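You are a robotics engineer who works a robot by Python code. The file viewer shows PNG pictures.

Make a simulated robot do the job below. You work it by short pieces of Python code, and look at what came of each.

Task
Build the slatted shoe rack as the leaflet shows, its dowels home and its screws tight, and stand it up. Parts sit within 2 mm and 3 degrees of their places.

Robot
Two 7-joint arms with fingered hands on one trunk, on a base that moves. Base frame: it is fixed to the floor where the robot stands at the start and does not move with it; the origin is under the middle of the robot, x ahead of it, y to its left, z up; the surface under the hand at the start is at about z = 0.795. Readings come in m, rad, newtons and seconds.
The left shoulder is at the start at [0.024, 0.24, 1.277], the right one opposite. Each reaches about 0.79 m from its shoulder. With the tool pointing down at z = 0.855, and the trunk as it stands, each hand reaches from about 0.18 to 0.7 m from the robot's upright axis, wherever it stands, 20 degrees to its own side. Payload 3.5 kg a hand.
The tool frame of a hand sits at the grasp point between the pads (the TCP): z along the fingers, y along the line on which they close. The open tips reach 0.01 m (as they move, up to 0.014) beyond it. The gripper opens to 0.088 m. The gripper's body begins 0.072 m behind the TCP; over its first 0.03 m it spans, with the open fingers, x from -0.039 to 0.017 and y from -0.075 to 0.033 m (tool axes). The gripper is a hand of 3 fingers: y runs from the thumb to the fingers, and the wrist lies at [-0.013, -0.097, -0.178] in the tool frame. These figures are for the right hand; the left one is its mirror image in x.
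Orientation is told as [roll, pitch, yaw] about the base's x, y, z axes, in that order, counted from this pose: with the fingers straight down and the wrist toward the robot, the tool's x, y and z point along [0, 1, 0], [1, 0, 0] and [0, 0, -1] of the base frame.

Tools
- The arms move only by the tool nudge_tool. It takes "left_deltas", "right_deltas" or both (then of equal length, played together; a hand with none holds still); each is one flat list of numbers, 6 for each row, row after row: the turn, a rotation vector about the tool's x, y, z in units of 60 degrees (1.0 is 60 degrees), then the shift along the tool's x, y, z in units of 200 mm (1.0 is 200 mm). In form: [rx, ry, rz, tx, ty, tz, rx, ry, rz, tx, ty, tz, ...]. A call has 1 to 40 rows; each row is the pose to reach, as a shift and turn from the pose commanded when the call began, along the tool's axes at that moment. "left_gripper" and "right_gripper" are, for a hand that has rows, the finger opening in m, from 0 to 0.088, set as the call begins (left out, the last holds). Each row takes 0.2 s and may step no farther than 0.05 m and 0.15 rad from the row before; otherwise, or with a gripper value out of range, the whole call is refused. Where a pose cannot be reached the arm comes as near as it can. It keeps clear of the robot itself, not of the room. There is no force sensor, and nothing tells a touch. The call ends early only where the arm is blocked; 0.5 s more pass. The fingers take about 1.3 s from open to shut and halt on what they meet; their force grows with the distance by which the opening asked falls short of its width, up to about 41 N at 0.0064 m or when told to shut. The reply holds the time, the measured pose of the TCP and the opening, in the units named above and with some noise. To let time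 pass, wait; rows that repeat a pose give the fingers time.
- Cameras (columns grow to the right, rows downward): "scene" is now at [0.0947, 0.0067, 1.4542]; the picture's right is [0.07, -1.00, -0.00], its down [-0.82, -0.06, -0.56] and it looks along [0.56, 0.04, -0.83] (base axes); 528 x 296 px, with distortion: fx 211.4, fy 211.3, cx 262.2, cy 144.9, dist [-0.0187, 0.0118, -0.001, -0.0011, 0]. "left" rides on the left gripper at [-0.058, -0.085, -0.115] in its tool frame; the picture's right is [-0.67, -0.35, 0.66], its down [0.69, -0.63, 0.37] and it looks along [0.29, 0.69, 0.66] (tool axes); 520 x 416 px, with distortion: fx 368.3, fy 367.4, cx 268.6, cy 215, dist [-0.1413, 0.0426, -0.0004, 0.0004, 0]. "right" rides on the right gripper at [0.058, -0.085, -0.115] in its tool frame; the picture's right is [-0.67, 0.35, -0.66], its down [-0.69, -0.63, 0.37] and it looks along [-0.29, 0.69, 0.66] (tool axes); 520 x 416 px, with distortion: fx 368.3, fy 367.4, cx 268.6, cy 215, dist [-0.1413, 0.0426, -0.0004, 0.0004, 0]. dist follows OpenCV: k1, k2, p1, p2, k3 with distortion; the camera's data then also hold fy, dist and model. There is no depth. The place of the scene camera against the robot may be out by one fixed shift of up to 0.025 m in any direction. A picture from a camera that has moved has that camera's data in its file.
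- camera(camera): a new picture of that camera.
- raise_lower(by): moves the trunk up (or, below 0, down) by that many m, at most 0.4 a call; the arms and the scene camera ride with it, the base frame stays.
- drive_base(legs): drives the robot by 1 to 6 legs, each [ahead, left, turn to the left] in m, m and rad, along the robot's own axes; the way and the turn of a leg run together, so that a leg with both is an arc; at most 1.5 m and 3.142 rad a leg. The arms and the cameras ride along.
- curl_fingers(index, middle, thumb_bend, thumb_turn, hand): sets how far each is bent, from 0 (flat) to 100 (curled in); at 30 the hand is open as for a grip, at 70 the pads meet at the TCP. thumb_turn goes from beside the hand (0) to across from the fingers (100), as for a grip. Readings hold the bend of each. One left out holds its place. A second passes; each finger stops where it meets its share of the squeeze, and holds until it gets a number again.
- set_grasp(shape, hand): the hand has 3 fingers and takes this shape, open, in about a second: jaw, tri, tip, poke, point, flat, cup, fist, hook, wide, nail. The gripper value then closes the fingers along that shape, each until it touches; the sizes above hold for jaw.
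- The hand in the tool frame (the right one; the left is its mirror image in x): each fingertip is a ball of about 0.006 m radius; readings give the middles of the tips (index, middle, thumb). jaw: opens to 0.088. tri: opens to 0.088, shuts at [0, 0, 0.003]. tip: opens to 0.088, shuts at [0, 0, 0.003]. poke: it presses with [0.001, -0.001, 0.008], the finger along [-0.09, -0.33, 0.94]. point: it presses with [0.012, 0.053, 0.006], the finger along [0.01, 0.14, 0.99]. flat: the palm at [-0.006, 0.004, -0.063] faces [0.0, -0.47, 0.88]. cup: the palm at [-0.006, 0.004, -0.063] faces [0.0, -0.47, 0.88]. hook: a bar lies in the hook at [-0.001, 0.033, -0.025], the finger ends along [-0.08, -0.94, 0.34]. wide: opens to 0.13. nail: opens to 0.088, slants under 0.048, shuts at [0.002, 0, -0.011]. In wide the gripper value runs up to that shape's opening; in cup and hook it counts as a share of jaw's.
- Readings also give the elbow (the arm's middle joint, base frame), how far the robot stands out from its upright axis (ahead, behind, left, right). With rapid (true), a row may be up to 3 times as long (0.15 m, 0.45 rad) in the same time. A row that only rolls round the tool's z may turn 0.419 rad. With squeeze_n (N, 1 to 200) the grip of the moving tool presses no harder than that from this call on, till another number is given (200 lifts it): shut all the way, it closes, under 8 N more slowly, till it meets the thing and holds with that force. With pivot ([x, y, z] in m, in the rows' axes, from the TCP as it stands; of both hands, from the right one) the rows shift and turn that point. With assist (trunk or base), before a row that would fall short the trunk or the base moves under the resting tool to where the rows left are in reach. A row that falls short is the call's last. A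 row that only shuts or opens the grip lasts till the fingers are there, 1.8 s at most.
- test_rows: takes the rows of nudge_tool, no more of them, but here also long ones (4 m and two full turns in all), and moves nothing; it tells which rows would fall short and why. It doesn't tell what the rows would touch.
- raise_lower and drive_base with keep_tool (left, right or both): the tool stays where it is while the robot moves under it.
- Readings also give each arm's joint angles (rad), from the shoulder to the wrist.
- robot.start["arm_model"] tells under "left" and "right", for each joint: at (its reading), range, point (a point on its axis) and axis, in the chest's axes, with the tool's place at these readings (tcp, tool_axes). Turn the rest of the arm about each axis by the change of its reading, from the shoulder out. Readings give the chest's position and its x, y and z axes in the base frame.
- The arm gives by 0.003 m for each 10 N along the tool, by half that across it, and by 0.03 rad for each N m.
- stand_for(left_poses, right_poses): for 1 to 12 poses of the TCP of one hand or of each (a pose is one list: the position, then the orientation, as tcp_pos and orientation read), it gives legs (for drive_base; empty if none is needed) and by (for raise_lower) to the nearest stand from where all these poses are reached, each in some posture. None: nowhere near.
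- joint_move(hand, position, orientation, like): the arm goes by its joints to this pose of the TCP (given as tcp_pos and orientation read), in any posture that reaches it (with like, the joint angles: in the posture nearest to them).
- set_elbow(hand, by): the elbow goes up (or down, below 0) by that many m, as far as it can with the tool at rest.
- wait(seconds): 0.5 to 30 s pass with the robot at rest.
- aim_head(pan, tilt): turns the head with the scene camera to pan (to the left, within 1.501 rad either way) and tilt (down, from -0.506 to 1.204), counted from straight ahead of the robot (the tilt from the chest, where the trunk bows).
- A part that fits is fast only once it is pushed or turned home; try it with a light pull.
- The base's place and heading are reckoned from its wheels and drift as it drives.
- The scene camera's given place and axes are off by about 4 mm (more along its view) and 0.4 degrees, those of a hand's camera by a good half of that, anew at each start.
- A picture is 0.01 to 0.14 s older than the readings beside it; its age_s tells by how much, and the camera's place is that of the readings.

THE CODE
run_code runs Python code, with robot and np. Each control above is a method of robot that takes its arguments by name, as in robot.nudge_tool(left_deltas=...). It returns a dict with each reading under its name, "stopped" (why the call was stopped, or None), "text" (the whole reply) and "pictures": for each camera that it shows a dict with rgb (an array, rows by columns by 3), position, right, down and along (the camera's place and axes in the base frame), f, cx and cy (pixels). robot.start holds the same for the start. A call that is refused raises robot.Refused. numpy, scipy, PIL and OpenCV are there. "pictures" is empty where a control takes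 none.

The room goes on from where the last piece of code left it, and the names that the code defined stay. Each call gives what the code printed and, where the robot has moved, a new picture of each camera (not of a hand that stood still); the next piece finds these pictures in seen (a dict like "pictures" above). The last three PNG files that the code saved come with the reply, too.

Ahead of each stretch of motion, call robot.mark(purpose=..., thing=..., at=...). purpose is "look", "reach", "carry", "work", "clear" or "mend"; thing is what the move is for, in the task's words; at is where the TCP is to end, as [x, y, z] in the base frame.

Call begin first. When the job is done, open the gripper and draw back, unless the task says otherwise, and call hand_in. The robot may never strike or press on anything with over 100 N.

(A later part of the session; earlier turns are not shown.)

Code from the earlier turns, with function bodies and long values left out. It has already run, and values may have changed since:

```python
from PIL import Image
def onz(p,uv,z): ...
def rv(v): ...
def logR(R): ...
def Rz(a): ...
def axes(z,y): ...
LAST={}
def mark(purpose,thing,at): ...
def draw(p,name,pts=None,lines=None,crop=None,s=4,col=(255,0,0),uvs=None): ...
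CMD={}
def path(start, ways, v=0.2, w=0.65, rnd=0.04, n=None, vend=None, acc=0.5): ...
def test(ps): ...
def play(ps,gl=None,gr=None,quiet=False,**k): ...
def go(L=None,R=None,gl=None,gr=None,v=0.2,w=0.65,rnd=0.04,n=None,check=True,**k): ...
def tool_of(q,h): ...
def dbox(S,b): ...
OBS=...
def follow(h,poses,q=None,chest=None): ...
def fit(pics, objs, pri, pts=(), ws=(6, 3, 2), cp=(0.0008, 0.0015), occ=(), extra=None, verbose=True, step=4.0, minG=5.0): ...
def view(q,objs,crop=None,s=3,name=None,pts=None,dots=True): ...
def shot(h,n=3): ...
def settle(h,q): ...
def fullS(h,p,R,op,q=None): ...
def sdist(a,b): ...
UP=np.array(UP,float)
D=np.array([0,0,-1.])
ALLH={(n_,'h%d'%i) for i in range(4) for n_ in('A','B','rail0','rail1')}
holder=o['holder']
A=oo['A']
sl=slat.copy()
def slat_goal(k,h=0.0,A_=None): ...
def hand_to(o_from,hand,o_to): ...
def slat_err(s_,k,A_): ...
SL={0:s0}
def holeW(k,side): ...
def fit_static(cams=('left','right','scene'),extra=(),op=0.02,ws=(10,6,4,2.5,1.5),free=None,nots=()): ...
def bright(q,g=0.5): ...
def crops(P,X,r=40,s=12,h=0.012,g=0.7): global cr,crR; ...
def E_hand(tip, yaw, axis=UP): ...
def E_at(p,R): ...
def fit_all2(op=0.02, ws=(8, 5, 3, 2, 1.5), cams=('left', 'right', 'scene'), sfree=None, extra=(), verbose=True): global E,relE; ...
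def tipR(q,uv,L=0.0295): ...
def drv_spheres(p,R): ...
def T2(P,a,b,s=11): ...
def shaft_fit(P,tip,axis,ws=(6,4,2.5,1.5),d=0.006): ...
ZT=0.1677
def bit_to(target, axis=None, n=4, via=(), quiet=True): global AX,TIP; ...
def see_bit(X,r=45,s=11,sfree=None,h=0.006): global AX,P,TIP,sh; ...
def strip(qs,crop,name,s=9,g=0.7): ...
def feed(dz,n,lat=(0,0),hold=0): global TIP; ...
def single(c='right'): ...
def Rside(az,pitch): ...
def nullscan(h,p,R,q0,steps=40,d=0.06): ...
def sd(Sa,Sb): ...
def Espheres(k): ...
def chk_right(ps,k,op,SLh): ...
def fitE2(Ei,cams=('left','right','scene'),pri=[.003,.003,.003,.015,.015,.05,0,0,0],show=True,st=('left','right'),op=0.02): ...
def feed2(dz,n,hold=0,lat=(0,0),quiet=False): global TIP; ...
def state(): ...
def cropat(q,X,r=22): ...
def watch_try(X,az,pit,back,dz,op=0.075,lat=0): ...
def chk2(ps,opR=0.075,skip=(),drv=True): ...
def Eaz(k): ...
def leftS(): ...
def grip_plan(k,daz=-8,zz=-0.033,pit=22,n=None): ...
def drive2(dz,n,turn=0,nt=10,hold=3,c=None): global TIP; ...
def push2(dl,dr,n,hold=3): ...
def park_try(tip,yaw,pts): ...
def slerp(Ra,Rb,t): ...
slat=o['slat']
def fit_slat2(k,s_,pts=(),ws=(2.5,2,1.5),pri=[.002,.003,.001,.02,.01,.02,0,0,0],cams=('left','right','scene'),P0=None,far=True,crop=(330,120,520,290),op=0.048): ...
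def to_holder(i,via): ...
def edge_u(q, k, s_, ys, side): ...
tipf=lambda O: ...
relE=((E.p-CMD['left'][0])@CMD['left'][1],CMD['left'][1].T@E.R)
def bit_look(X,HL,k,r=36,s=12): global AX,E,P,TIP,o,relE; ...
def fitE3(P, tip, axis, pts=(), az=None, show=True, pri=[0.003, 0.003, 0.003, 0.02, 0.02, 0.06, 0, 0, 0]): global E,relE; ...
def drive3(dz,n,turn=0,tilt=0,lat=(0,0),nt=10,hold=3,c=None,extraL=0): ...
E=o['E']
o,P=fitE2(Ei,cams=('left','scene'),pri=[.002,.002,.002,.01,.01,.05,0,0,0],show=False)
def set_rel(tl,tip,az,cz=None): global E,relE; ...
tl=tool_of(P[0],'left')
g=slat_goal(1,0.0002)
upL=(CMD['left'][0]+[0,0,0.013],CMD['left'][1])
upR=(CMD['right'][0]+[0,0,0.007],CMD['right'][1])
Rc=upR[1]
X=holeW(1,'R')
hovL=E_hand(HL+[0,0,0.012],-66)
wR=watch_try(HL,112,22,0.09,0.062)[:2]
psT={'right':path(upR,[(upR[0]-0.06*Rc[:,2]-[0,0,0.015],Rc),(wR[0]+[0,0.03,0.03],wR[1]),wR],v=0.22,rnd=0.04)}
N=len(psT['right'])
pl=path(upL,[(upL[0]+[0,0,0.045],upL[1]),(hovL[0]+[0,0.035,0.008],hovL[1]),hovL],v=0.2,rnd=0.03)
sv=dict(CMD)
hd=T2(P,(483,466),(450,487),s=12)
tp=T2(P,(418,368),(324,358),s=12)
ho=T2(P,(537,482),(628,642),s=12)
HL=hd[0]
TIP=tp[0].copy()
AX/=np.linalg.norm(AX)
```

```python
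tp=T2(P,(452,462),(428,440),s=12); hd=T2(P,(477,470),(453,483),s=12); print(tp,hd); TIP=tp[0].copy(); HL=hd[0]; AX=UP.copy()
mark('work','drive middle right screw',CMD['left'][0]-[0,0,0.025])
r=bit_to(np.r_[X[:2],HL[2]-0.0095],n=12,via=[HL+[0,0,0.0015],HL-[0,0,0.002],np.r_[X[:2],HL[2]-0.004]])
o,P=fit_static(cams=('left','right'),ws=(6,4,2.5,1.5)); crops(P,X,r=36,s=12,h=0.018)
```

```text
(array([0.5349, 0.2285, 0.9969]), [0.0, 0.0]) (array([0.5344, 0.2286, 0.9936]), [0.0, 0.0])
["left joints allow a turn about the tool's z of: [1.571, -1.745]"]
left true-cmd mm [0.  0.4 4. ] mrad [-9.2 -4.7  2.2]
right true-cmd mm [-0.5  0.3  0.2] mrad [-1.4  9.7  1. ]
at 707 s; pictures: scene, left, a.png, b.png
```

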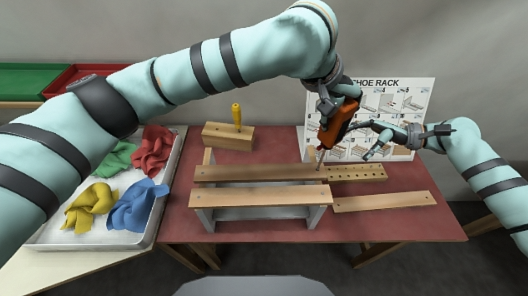

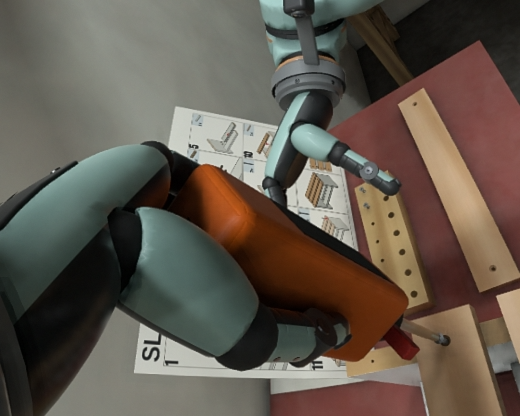

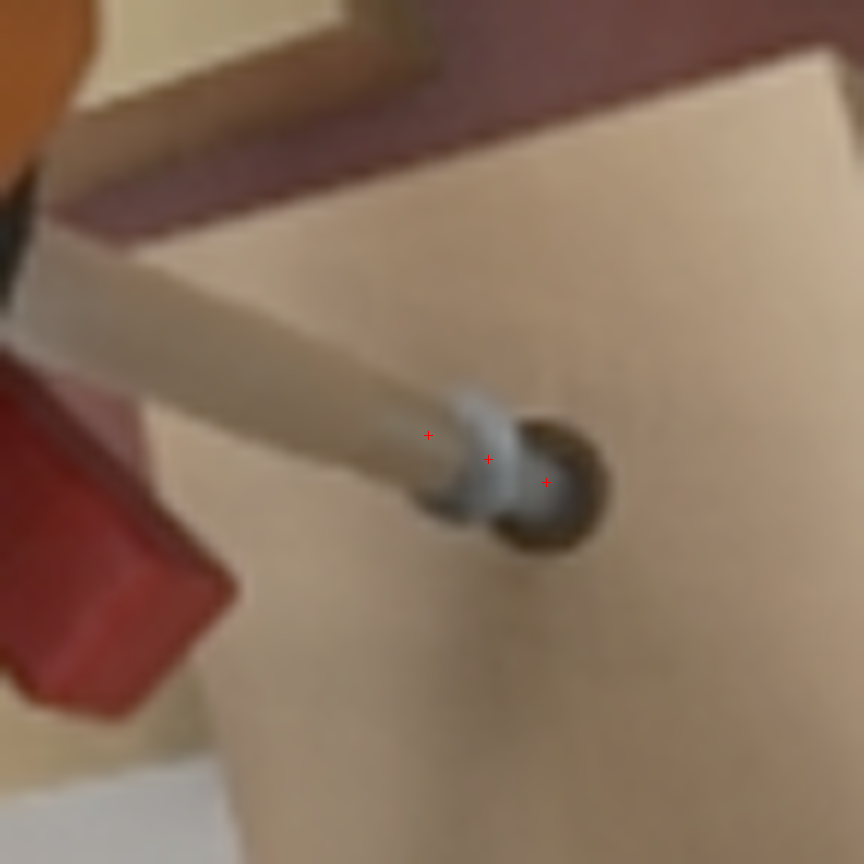

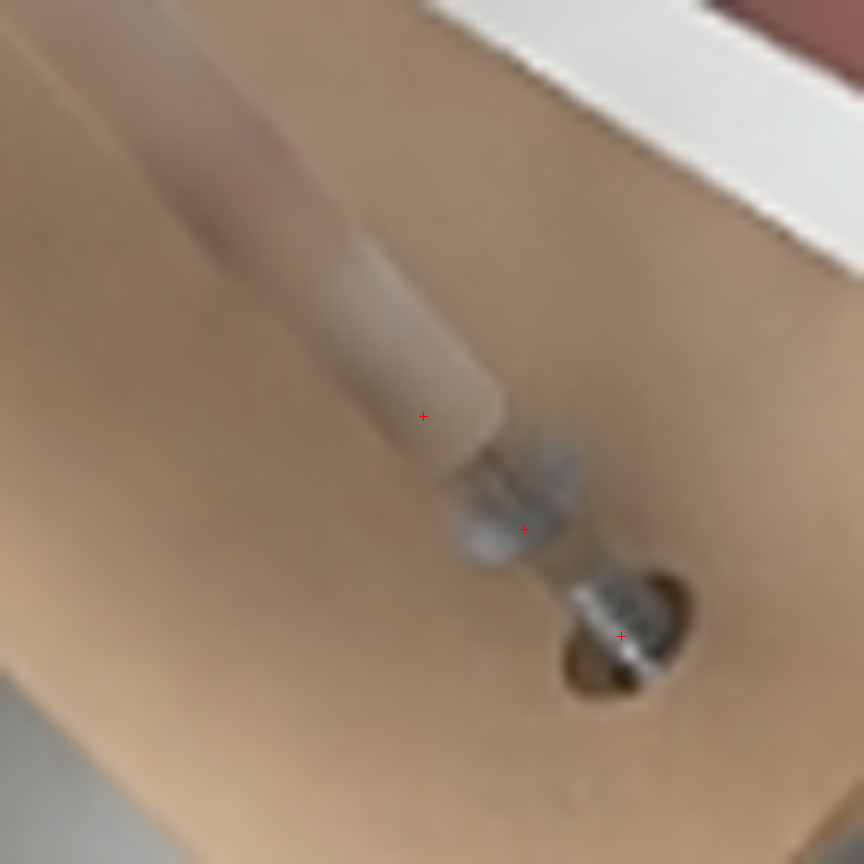

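```python
o,P=fit_static(cams=('left','right'),ws=(6,4,2.5,1.5)); crops(P,X,r=36,s=12,h=0.018)
hd=T2(P,(462,455),(516,502),s=12); print(hd,hd[0]-X)
set_rel(tool_of(P[0],'left'),np.r_[X[:2],hd[0][2]-0.004],124)
SLh=leftS(); psG,G,Rs_=grip_plan(E,zz=-0.033,pit=14); chk_right(psG,E,0.075,SLh)
```

```text
left true-cmd mm [ 0.1 -0.1 -1.5] mrad [-8.7 -3.6  3. ]
right true-cmd mm [ 0.1 -0.1  0. ] mrad [-1.5  9.8  1.1]
(array([0.5361, 0.2266, 0.9912]), [0.0001, 0.0001]) [ 0.0008 -0.0006  0.0122]
E p [0.5363 0.2281 1.1549] z-axis [0.0052 0.0048 1.    ] x-axis [ 0.5592 -0.829   0.001 ] dim [ 41.1  41.1 107.6] 124.0 [-0.0048 -0.0031 -0.0057] [ 0.0287  0.0253 -0.9993]
left/body/nose/room [(96, 78, 60, 83), (83, 67, 50, 89), (62, 51, 41, 100), (41, 38, 37, 100), (26, 23, 33, 100), (17, 13, 31, 100), (9, 11, 28, 100), (6, 10, 27, 99)]
0.0001 [ 0.34  0.91 -0.26  1.8   2.48 -1.17  0.57] [0.02 0.01 0.01 0.08 0.06 0.07 0.05]
every row is in reach
right fingertips at the last pose, as now bent (base frame): [[0.607, 0.156, 1.127], [0.608, 0.152, 1.113], [0.524, 0.128, 1.123]]
at 714 s; pictures: scene, a.png, b.png
```

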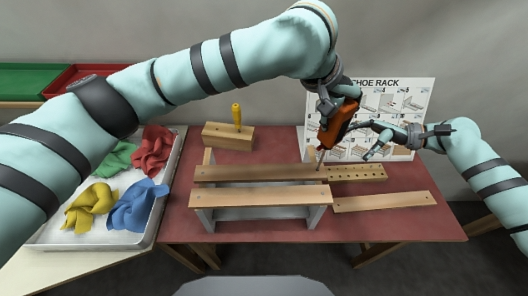

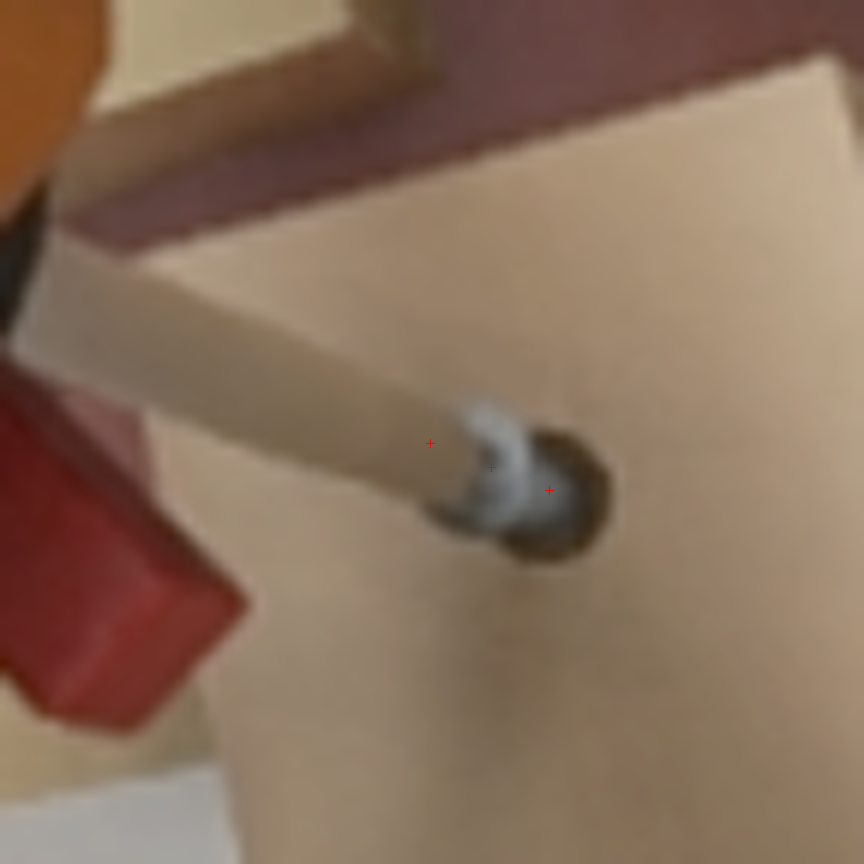

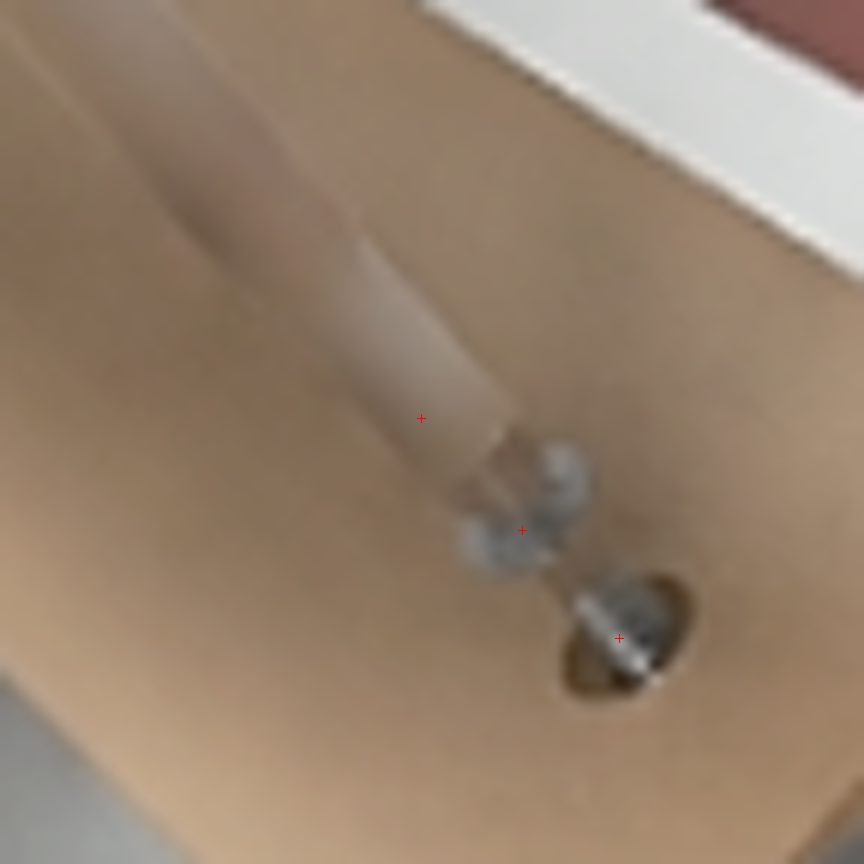

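```python
E.p=E.p-[0,0,0.002]
psG,G,Rs_=grip_plan(E,zz=-0.032,pit=14)
mark('reach','screwdriver',G)
r=play({'right':psG},quiet=True)
o,P=fitE2(E,cams=('left','right'),pri=[.002,.002,.002,.01,.01,.05,0,0,0],show=False)
print('UP in left tool',(UP@CMD['left'][1]).round(3)); view(P[0],{'E':o['E']},s=2,name='a.png')
```

```text
["right joints allow a turn about the tool's z of: [1.92, -0.873]"]
E p [0.5356 0.2275 1.1519] z-axis [-0.0042  0.0027  1.    ] x-axis [ 0.5648 -0.8252  0.0046] dim [ 41.1  41.1 107.6] tip [0.5363 0.227  0.9842] az 124.4
left true [0.5421 0.2266 1.1483] true-meas [ 2.  -1.6 -3.7] true-cmd [-0.1 -0.5 -1.1] E in hand [-5.4 -3.3 -3.9]
right true [0.539  0.2241 1.1221] true-meas [ 1.7 -1.4 -0.8] true-cmd [ 1.6 -1.2  0.5] E in hand [30.1 -1.8 -2.7]
UP in left tool [ 0.022  0.028 -0.999]
at 716 s; pictures: scene, right, a.png
```

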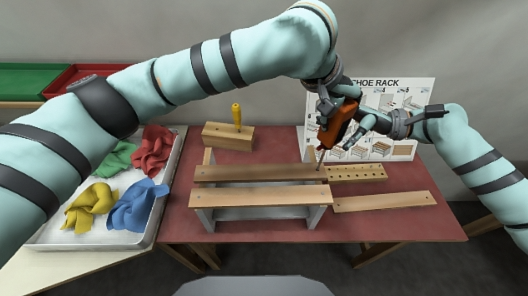

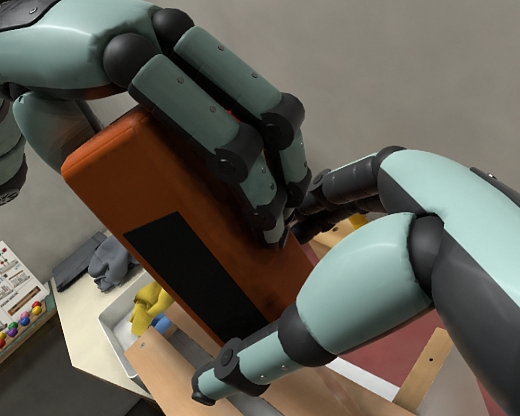

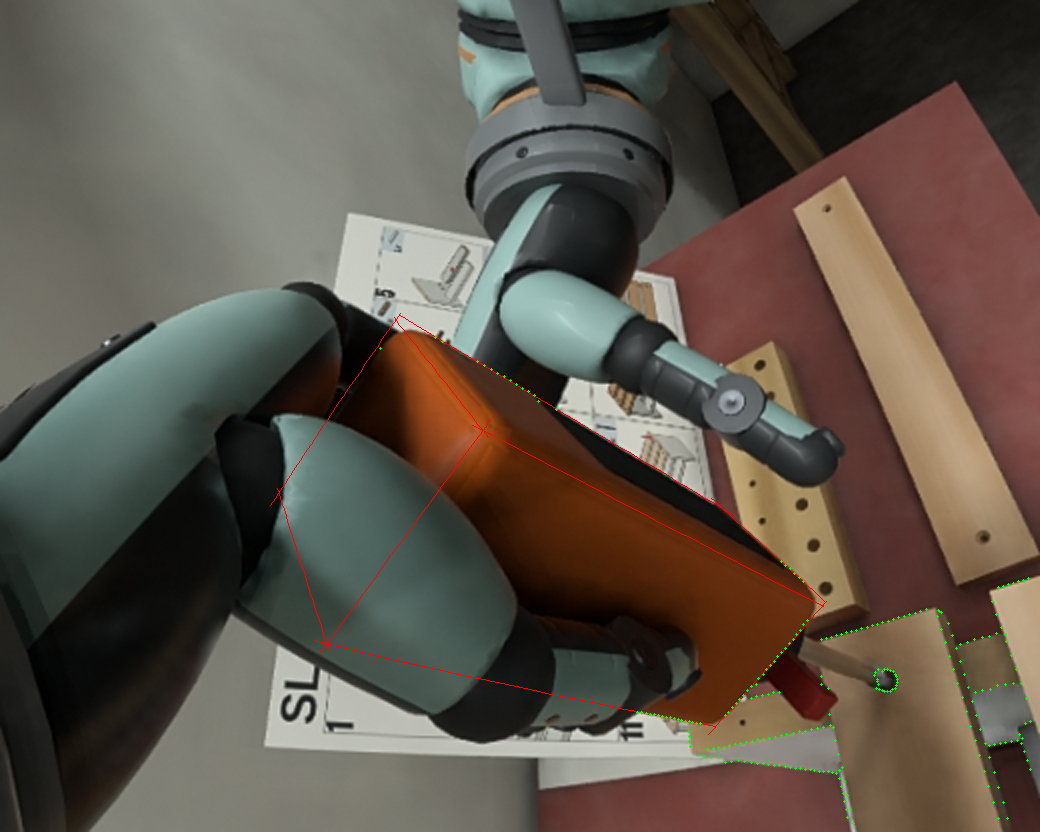

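```python
E=o['E']; CMD['right']=(CMD['right'][0]+np.array([0.0016,-0.0012,0.0005]),CMD['right'][1])
mark('work','drive middle right screw',CMD['left'][0]-[0,0,0.018])
r=play({'right':[CMD['right']]},gr=0.028,squeeze_n=41,quiet=True); state()
r=drive3(0.0185,27,turn=-9,tilt=0.0,c=E.W([0,0,-0.031]),hold=3,extraL=-0.001)
q1=shot('left',4); q2=shot('left',1); q3=shot('left',1)
strip([q1,q2,q3],cropat(q1,X,16),'a.png',s=11)
Ei=E.copy(); Ei.R=Rz(np.radians(-3))@rv(np.cross(E.R[:,2],UP))@E.R; Ei.p=X+[0,0,-0.004+ZT]
o,P=fitE2(Ei,cams=('left','scene'),pri=[.002,.002,.002,.01,.01,.05,0,0,0],show=False); view(P[0],{'E':o['E']},s=2,name='b.png')
```

```text
["right joints allow a turn about the tool's z of: [1.92, -0.873]"]
left [0.5398 0.2279 1.1522] err [-2.3  0.9  2.8] rot [-7.8 -5.7  0.3] [[-3.9, 22.2, 4.5], [9.0, 19.9, 3.1], [-5.4, -26.8, 3.7]] [56.0, 57.0, 55.0, 96.0]
right [0.5375 0.2256 1.1225] err [-1.5  1.5  0.4] rot [-1.7  4.7 -1.1] [[3.4, 21.6, 2.7], [-8.7, 23.0, 3.3], [0.3, -26.6, 3.3]] [55.0, 54.0, 55.0, 100.0]
t 717.2 None
["left joints allow a turn about the tool's z of: [1.571, -1.745]", "right joints allow a turn about the tool's z of: [2.094, -1.222]"]
left [0.5397 0.2291 1.1404] err [-2.4  2.1  8.5] rot [ -9.8 -11.    4.4] [[-4.9, 22.1, 4.3], [9.0, 19.9, 3.1], [-8.1, -27.2, 1.2]] [56.0, 58.0, 55.0, 95.0]
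right [0.536  0.2275 1.1064] err [-2.4  3.9  2.8] rot [ 2.8  3.  15. ] [[5.3, 23.1, 3.2], [-7.9, 24.4, 4.6], [1.2, -27.1, 1.0]] [54.0, 53.0, 55.0, 100.0]
t 723.7 None
E p [0.5342 0.2282 1.1418] z-axis [-0.0143  0.0054  0.9999] x-axis [ 0.5703 -0.8213  0.0126] dim [ 41.1  41.1 107.6] tip [0.5366 0.2272 0.9741] az 124.8
left true [0.5413 0.2276 1.1376] true-meas [ 1.6 -1.6 -2.8] true-cmd [-0.8  0.5  5.7] E in hand [-6.2 -3.3 -4.5]
at 724 s; pictures: scene, right, left, a.png, b.png
```

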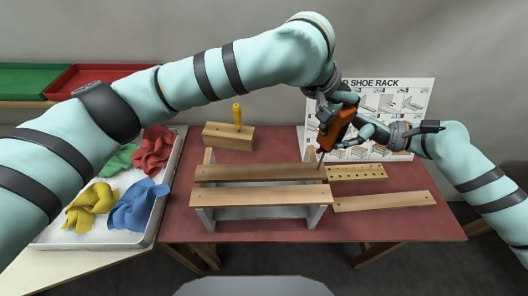

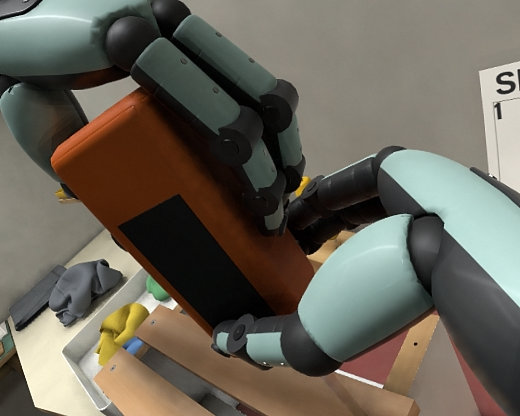

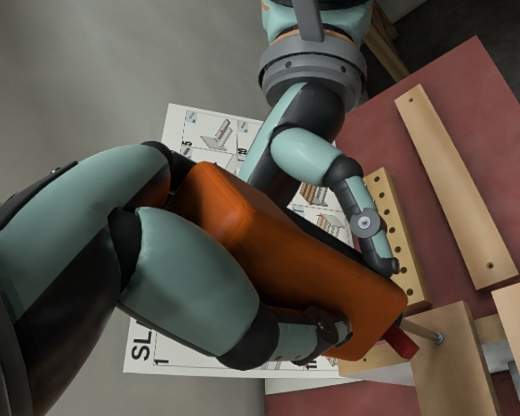

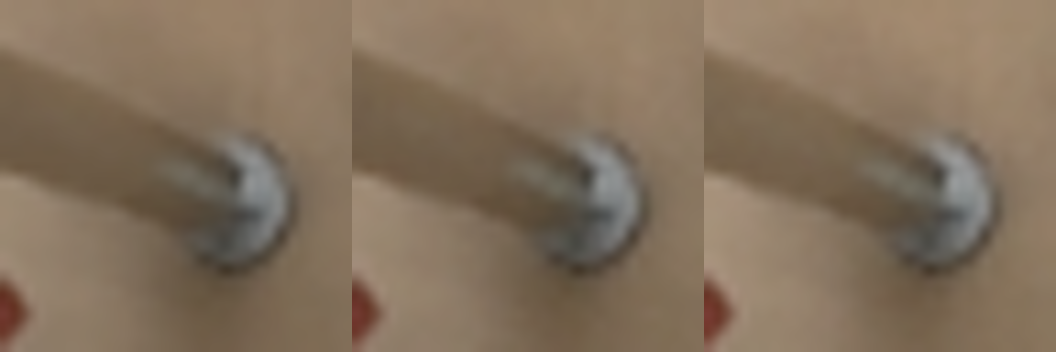

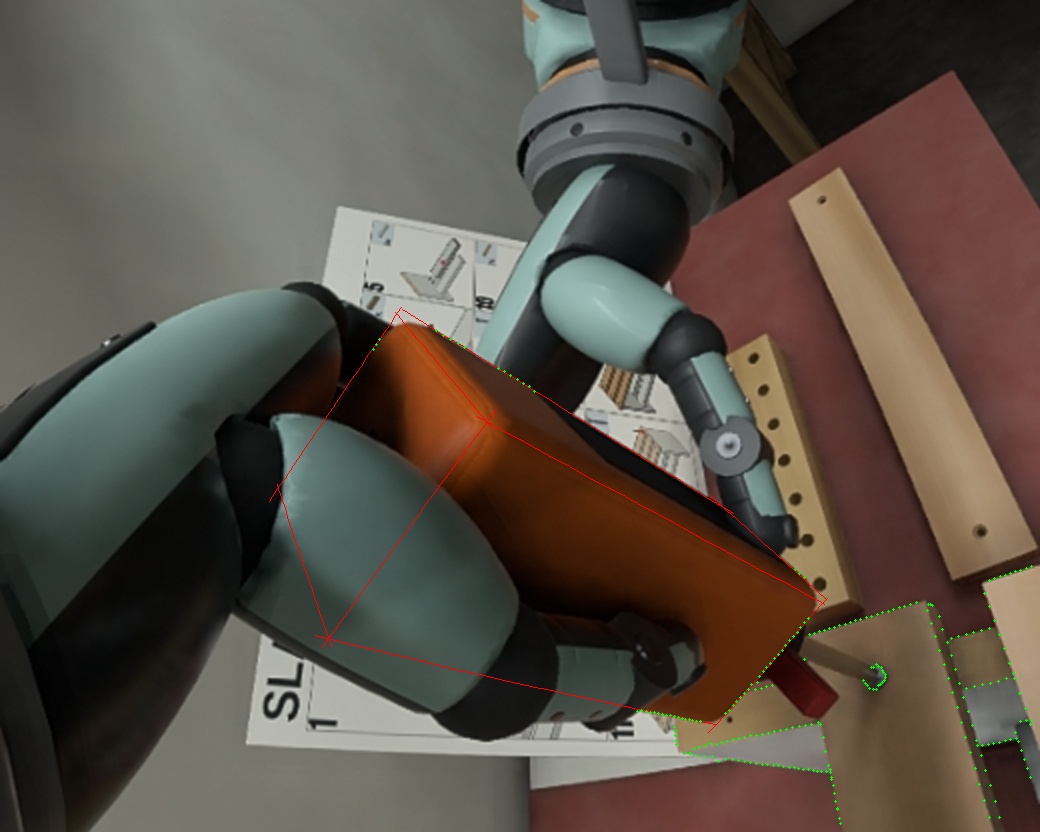

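```python
E=o['E']; q0=q1
r=push2(0.005,0.002,4,hold=3)
q1=shot('left',4); q2=shot('left',1)
def same(qs,X,name='a.png'):
    ims=[np.array(draw(bright(q,0.7),None,crop=cropat(q,X,14),s=14)) for q in qs]; Image.fromarray(np.concatenate(ims,1)).save(name)
same([q0,q1,q2],X)
o,P=fitE2(E,cams=('left','scene'),pri=[.002,.002,.002,.01,.01,.05,0,0,0],show=False)
```

```text
["left joints allow a turn about the tool's z of: [1.571, -1.745]", "right joints allow a turn about the tool's z of: [2.094, -1.222]"]
left [0.5397 0.2289 1.1377] err [-2.5  1.8 10.8] rot [-10.6  -9.2   5.3] [[-3.7, 21.8, 2.8], [9.7, 20.1, 3.6], [-7.2, -27.4, 2.0]] [56.0, 58.0, 55.0, 96.0]
right [0.5363 0.2272 1.1066] err [-2.1  3.5  5. ] rot [ 1.8 -0.5  9. ] [[5.9, 21.9, 3.9], [-7.6, 24.1, 4.5], [1.2, -27.1, 1.0]] [55.0, 53.0, 55.0, 99.0]
t 725.6 None
E p [0.5328 0.2284 1.142 ] z-axis [-0.0243  0.0086  0.9997] x-axis [ 0.5824 -0.8126  0.0211] dim [ 41.1  41.1 107.6] tip [0.5369 0.227  0.9744] az 125.6
left true [0.5397 0.2275 1.137 ] true-meas [ 0.  -1.4 -0.7] true-cmd [-2.5  0.5 10.1] E in hand [-5.8 -3.4 -5.3]
at 726 s; pictures: scene, right, a.png
```

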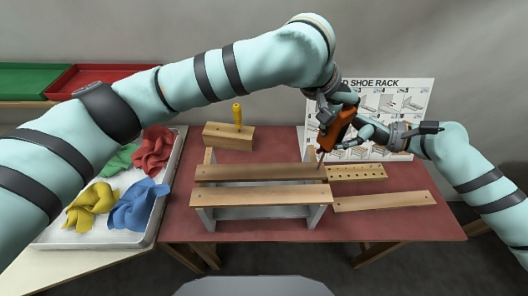

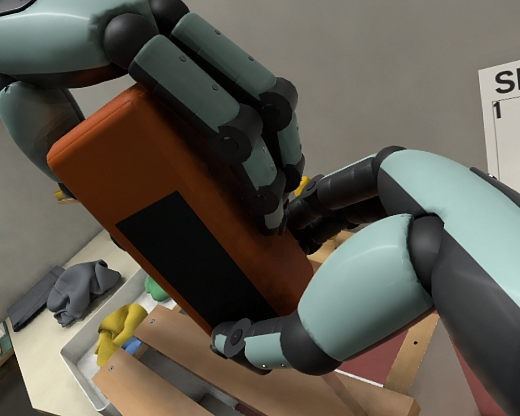

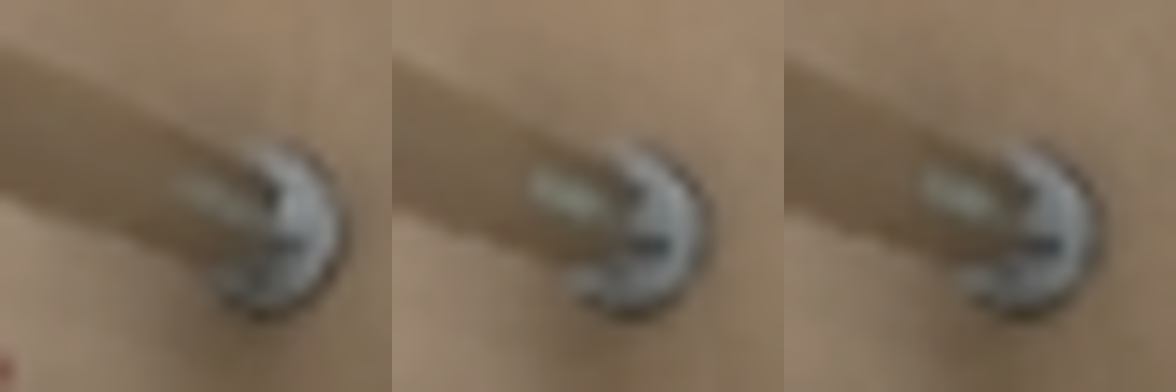

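```python
E=o['E']; tl=tool_of(P[0],'left'); set_rel(tl,np.r_[holeW(1,'R')[:2],0.9746],123); OBS.pop('scr2',None)
slat=slat.copy(); slat.name='slat'; slat.p=np.array([0.52,-0.005,0.8028])
qL=dict(P[0]); qL['cp']=(1e-6,1e-6); qS=dict(P[1]); qS['cp']=(1e-6,1e-6)
h1=onz(qL,np.array([979.,531.])/2,0.808)[0]; h2=onz(qL,np.array([822.,200.])/2,0.808)[0]; print(h1,h2,np.linalg.norm(h1-h2))
slat.p[:2]=((h1+h2)/2)[:2]; slat.R=axes(UP,h1-h2)
o2,P2=fit([qL,qS],[slat],{'slat':[.003,.003,.0007,0,0,.02,0,0,0]},ws=(4,3,2),minG=3,verbose=False); slat=o2['slat']; print(slat); view(P2[0],o2,crop=(360,60,520,310),s=4,name='a.png')
Rsl=axes(D,slat.R[:,0])
CMD['left']=(CMD['left'][0]-[0,0,0.0015],CMD['left'][1])
upL=(CMD['left'][0]+[0,0,0.014],CMD['left'][1]); upR=(CMD['right'][0]+[0,0,0.006],CMD['right'][1]); Rc=upR[1]
parkL=E_hand([0.590,0.618,1.005],-68)
hovS=(slat.p+0.002*slat.R[:,0]+[0,0,0.04],Rsl)
psT={'right':path(upR,[(upR[0]-0.06*Rc[:,2]-[0,0,0.02],Rc),(hovS[0]+[0,0.015,0.08],Rsl),hovS],v=0.22,rnd=0.05)}
pl=path(upL,[(upL[0]+[0,0.002,0.04],upL[1]),(parkL[0]+[-0.005,-0.05,0.01],parkL[1]),parkL],v=0.2,rnd=0.03)
psT['left']=[upL]*3+pl; N=max(len(v) for v in psT.values())
for h in psT: psT[h]=psT[h]+[psT[h][-1]]*(N-len(psT[h]))
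sv=dict(CMD); CMD['left']=upL; CMD['right']=upR; chk2(psT); CMD.update(sv)
print(park_try([0.590,0.618,1.005],-68,[holeW(2,'L'),holeW(2,'L')+[0.024,0.02,0],holeW(2,'R'),holeW(2,'L')+[0,0,0.03]]))
```

```text
E p [0.5337 0.2285 1.1423] z-axis [-0.0099  0.0075  0.9999] x-axis [ 0.5446 -0.8386  0.0117] dim [ 41.1  41.1 107.6] 123.00000000000001 [-0.0049 -0.0031 -0.0055] [ 0.016   0.0167 -0.9997]
[0.511  0.1257 0.808 ] [ 0.5346 -0.1699  0.808 ] 0.29656688013190596
slat p [ 0.5237 -0.0216  0.8021] z-axis [0. 0. 1.] x-axis [0.9971 0.0758 0.    ] dim [ 48.1 340.4  13.8]
[(13, 10, 98, 'trunk', 1, 's1'), (23, 18, 98, 'trunk', 1, 's1'), (40, 35, 99, 'trunk', 1, 's1'), (65, 40, 101, 'trunk', 8, 's1'), (101, 63, 97, 's1', 29, 'trunk'), (143, 107, 99, 's1', 33, 'trunk'), (188, 159, 102, 's1', 40, 'trunk'), (237, 212, 106, 'trunk', 40, 's1'), (281, 266, 107, 'trunk', 40, 's1'), (320, 321, 108, 'trunk', 40, 's1'), (361, 364, 108, 'trunk', 41, 's1'), (402, 403, 103, 'holder', 43, 's1'), (444, 444, 89, 'holder', 46, 's1'), (467, 489, 66, 'holder', 49, 's1'), (468, 534, 37, 'holder', 63, 's1'), (468, 563, 21, 'holder', 77, 's1'), (468, 572, 18, 'holder', 82, 'trunk')]
right 0.0001 [-0.02  1.01 -0.34  1.7   0.94 -0.8   0.54] [0.03 0.06 0.03 0.09 0.18 0.08 0.07]
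left 0.0001 [ 0.91  1.13 -0.49  1.77  2.2  -1.62  0.03] [0.06 0.1  0.05 0.09 0.07 0.03 0.1 ]
every row is in reach
([[411.0, 240.0], [392.0, 269.0], [343.0, 52.0], [397.0, 228.0]], [False, True, False, False], np.float64(0.64), (0.084, 'trunk'))
at 726 s; pictures: scene, a.png
```

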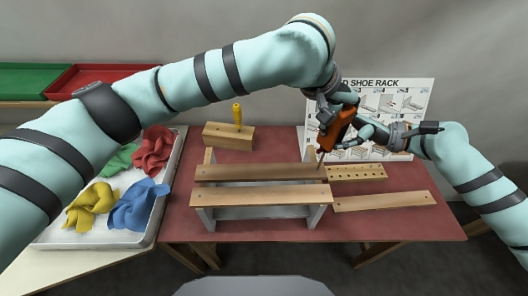

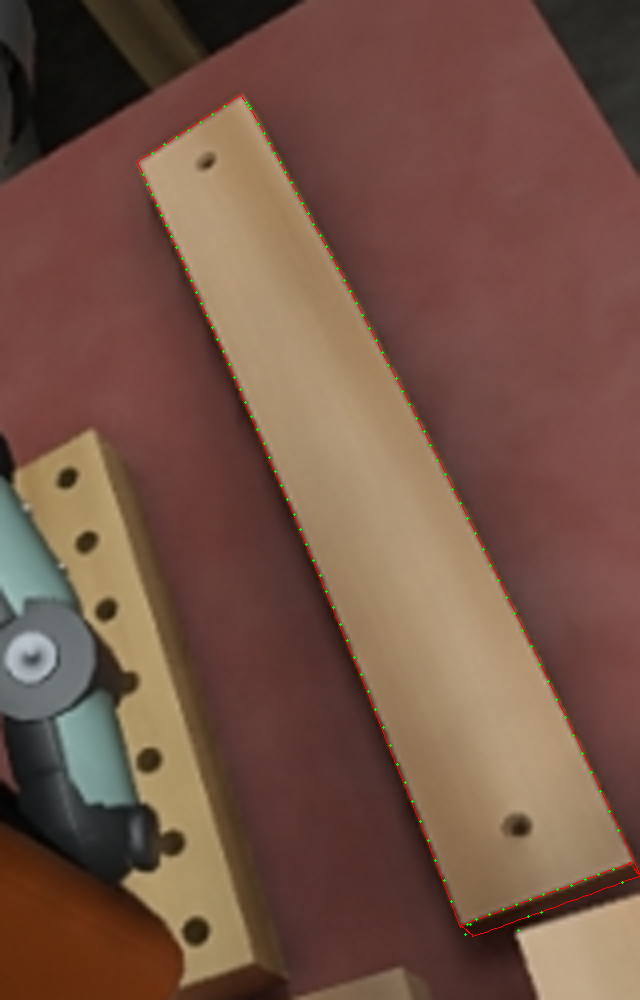

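```python
mark('clear','middle right screw',upL[0])
r=play({'left':path(CMD['left'],[upL],n=3),'right':path(CMD['right'],[upR],n=3)},quiet=True)
mark('reach','back slat',slat.p+[0.002,0,0.006])
r=play({'left':[upL]+psT['left'],'right':[upR]+psT['right']},gr=0.068,quiet=True); state()
qR=shot('right',3); qR['cp']=(0.002,0.004); qR['not']=ALLH
o,P=fit([qR],[slat,holder],{'slat':[.001,.0005,.0003,0,0,.005,0,0,0]},ws=(12,8,5,3,2),minG=3,verbose=False); print(o['slat']); view(P[0],o,s=2,name='a.png'); settle('right',P[0])
```

```text
["left joints allow a turn about the tool's z of: [1.571, -1.745]", "right joints allow a turn about the tool's z of: [2.094, -1.222]"]
["left joints allow a turn about the tool's z of: [0.873, -2.094]", "right joints allow a turn about the tool's z of: [2.967, -4.363]"]
left [0.5929 0.6187 1.1646] err [-3.   1.9 -2.7] rot [-5.5 -3.3 -1.3] [[-4.1, 22.5, 3.0], [10.1, 19.5, 3.1], [-7.1, -26.8, 1.4]] [56.0, 57.0, 55.0, 96.0]
right [ 0.5231 -0.0192  0.8439] err [-2.6  2.3  1.8] rot [-0.4  6.  -3.2] [[5.8, 41.1, 3.2], [-9.1, 39.0, 3.4], [0.4, -41.3, 3.3]] [39.0, 39.0, 38.0, 98.0]
t 732.5 None
slat p [ 0.521  -0.0217  0.8027] z-axis [0. 0. 1.] x-axis [0.997  0.0774 0.    ] dim [ 48.1 340.4  13.8]
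right true-cmd mm [-5.  -1.1  1.1] mrad [ 2.6 10.3  1.2]
at 732 s; pictures: scene, right, left, a.png
```

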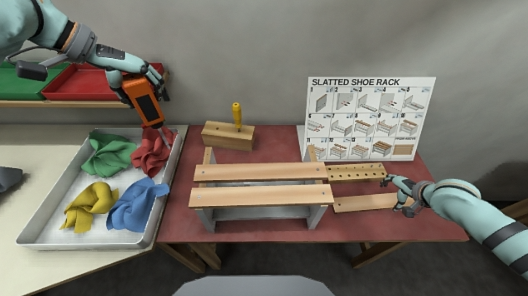

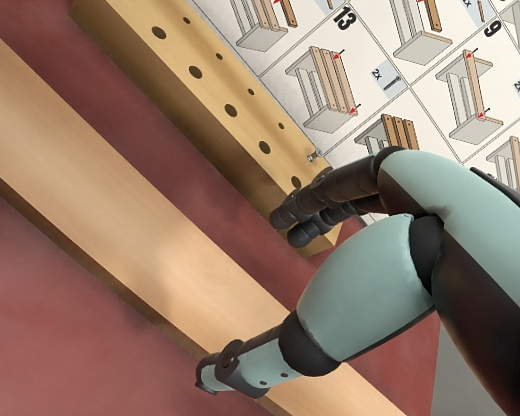

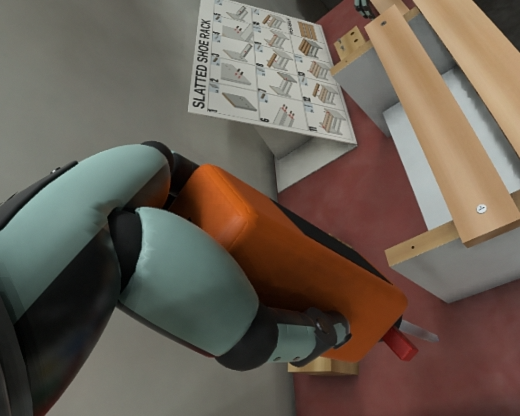

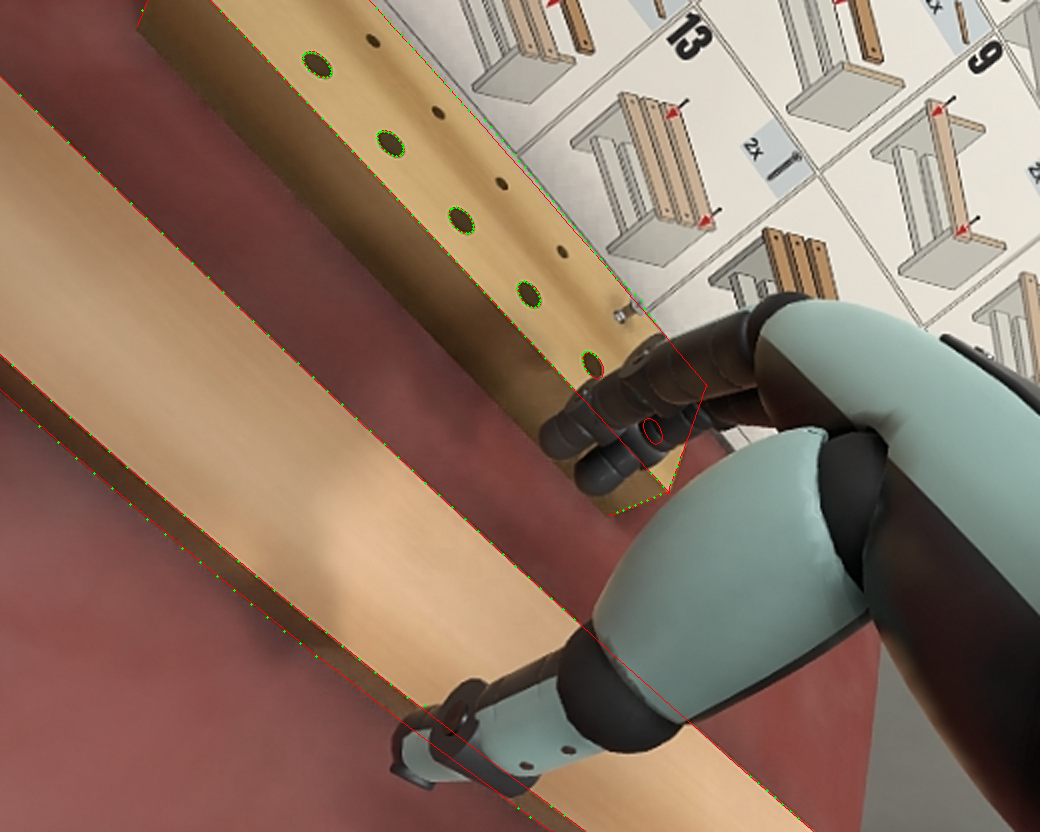

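```python
slat=o['slat']; Rsl=axes(D,slat.R[:,0]); GSl=slat.p+0.002*slat.R[:,0]+[0,0,0.0069-0.0012]
r=go(R=[(GSl+[0,0,0.012],Rsl),(GSl,Rsl)],v=0.08,rnd=0.008)
qR=shot('right',3); qR['not']=ALLH
o2,P2=fit([qR],[slat,holder],{},ws=(8,5,3,2),minG=3,cp=(0.002,0.004),verbose=False); t=tool_of(P2[0],'right'); print((t[0]-GSl)*1e3,(logR(t[1]@Rsl.T)*1e3).round(1)); view(P2[0],o2,s=2,name='b.png')
o,P=fit_static(cams=('left','scene'),op=0.07); ys=[-0.125,-0.1,-0.05,0.05,0.1,0.125,0.162]
print(edge_u(P[0],1,SL[1],ys,1),edge_u(P[0],1,SL[1],ys,-1))
Xp=holeW(2,'L')-[0,0,0.014]; c_=cropat(P[0],Xp,10); draw(P[0],'a.png',crop=c_,s=30,pts=[Xp,Xp+[0.001,0,0],Xp+[0,0.002,0]]); PL0=P[0]
```

```text
right n 5 at [ 0.5248 -0.0185  0.8073] err mm [ 1.8  3.  -1.1] rot [-0.     0.006 -0.005] grip 0.07 q [-0.02  0.95 -0.37  1.63  0.89 -0.74  0.5 ]
["right joints allow a turn about the tool's z of: [2.967, -0.349]"]
[-0.0513  0.971  -0.807 ] [ 0.7  7.7 -1.8]
left true-cmd mm [-4.  -0.3 -4.3] mrad [-9.4 -2.8 -1.8]
[0.4, 0.43, 0.36, 0.28, 0.27, 0.26, 0.26] [0.75, 0.71, 0.76, 0.7, 0.7, 0.72, 1.1]
at 734 s; pictures: scene, right, b.png, a.png
```

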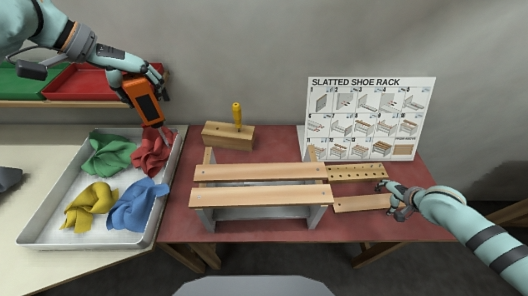

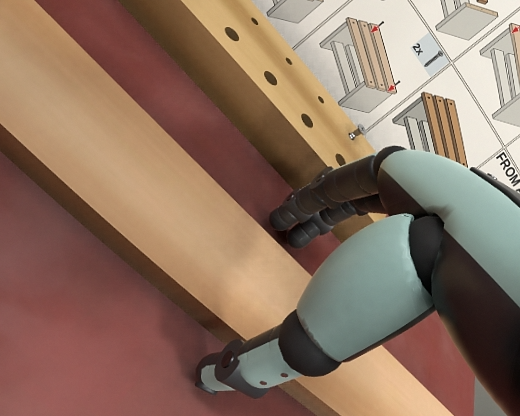

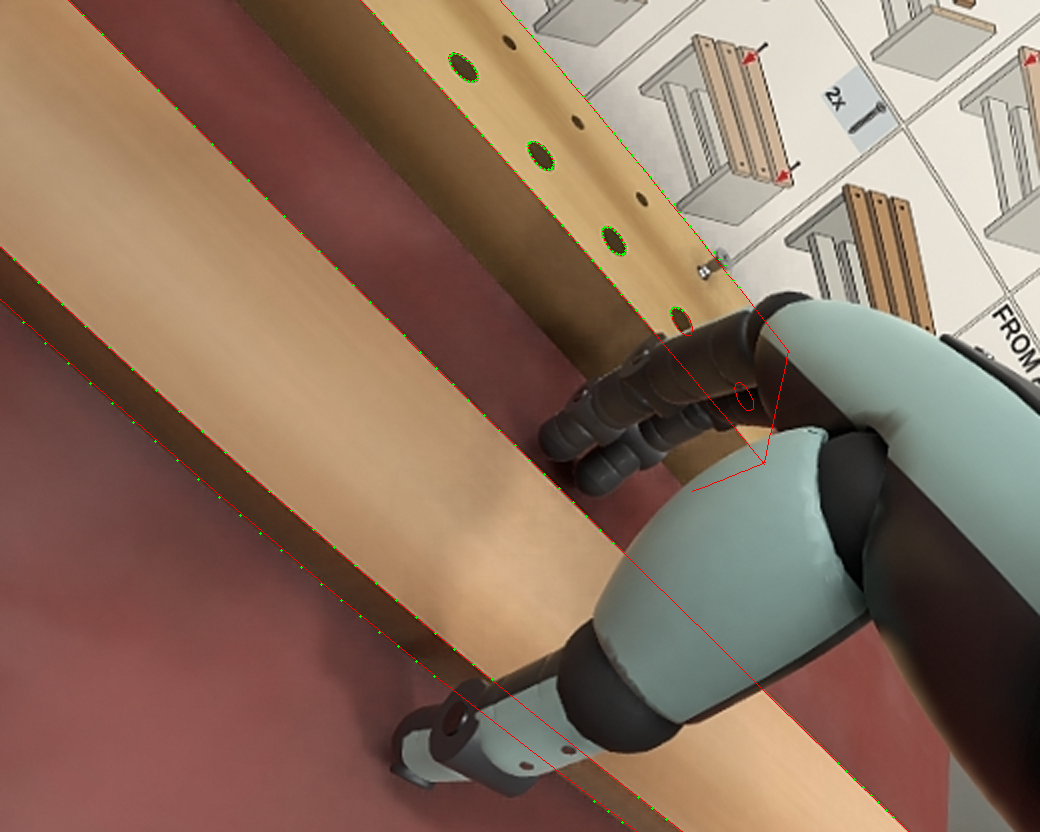

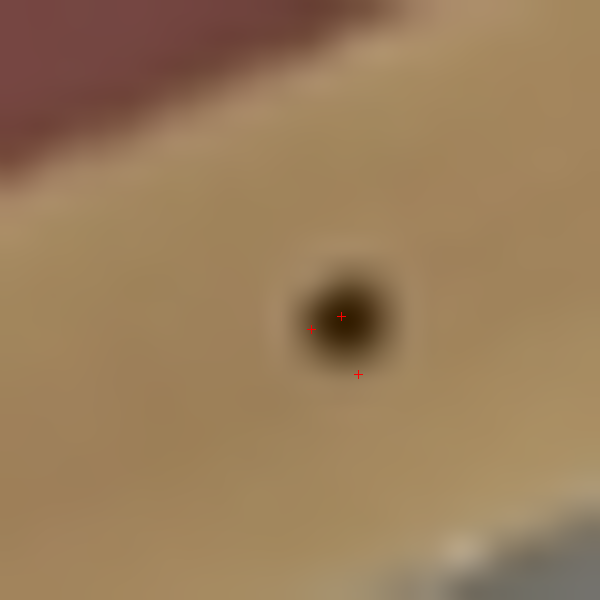

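```python
CMD['right']=(t[0],CMD['right'][1])
r=play({'right':[CMD['right']]},gr=0.04,squeeze_n=14,quiet=True); print(LAST['right_fingertips'])
sl.name='s2'; OBS.pop('slats',None)
HS=hand_to(slat,CMD['right'],slat_goal(2,0.009)); p0,R0=CMD['right']
psC={'right':path(CMD['right'],[(p0+[0,0,0.03],R0),(np.array([p0[0]+0.02,p0[1]+0.004,1.025]),R0),(HS[0]+[0,-0.02,0.033],HS[1]),HS],v=0.2,rnd=0.035)}
Q,Er=follow('right',psC['right']); rel=((slat.p-p0)@R0,R0.T@slat.R); out=[]
for (p,R),q in zip(psC['right'],Q):
    c=p+R@rel[0]; Rk=R@rel[1]; S=np.array([np.r_[c+Rk@[x,y,0],0.007] for x in(-0.017,0.017) for y in np.linspace(-0.163,0.163,30)])
    out.append((min((int(dbox(S,b).min()*1e3),k) for k,b in OBS.items()),int(sdist(np.r_[S,fullS('right',p,R,0.045,q)],np.r_[leftS(),drv_spheres(*CMD['left'])])*1e3)))
print(out,Q[-1].round(2),test(psC).split('\n')[0])
assert min(a[0][0] for a in out[1:-2])>15 and min(a[1] for a in out)>40
mark('carry','back slat',HS[0]-[0,0,0.009])
r=play(psC); print(LAST['right_fingertips'])
o,P=fit_static(cams=('right',),ws=(8,5,3,2),extra=[],nots=()); tR=tool_of(P[0],'right')
s_=slat_goal(2,0.009); s_.p=tR[0]+tR[1]@(rel[0]+[0,-0.0005,0]); slat_err(s_,2,A)
o,P=fit_slat2(2,s_,far=False,crop=(320,120,520,290))
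```

```text
["right joints allow a turn about the tool's z of: [2.967, -0.349]"]
[[0.0047, 0.0267, 0.0026], [-0.009, 0.0253, 0.003], [-0.0005, -0.0287, 0.0032]]
[((8, 'table'), 468), ((30, 'table'), 469), ((58, 'holder'), 471), ((67, 'B'), 473), ((57, 's1'), 458), ((54, 's1'), 447), ((53, 's1'), 429), ((37, 's1'), 397), ((32, 's1'), 359), ((32, 's1'), 322), ((31, 's1'), 284), ((30, 's1'), 248), ((30, 's1'), 211), ((29, 's1'), 176), ((30, 's1'), 142), ((33, 's1'), 111), ((29, 's1'), 82), ((15, 'A'), 73), ((8, 'A'), 71)] [ 0.88  0.37 -0.94  1.78  0.97 -1.96  1.81] every row is in reach
right n 19 at [0.6042 0.3813 0.9863] err mm [3.1 2.2 0.2] rot [-0.007  0.009 -0.004] grip 0.0417 q [ 0.87  0.36 -0.92  1.76  0.97 -1.98  1.79]
["right joints allow a turn about the tool's z of: [0.873, -2.967]"]
[[0.0047, 0.0267, 0.0026], [-0.009, 0.0253, 0.003], [-0.0011, -0.0297, 0.0016]]
right true-cmd mm [ 2.3 -0.  -0.3] mrad [-6.2  6.5 -3.8]
left hole [ 1.77 -0.05  8.7 ] right hole [ 1.77 -0.05  8.7 ] rot [0. 0. 0.]
left hole [ 1.15 -1.73 10.41] right hole [ 2.38 -1.65  5.93] rot [15.   1.   4.1]
at 740 s; pictures: scene, right, a.png, b.png
```

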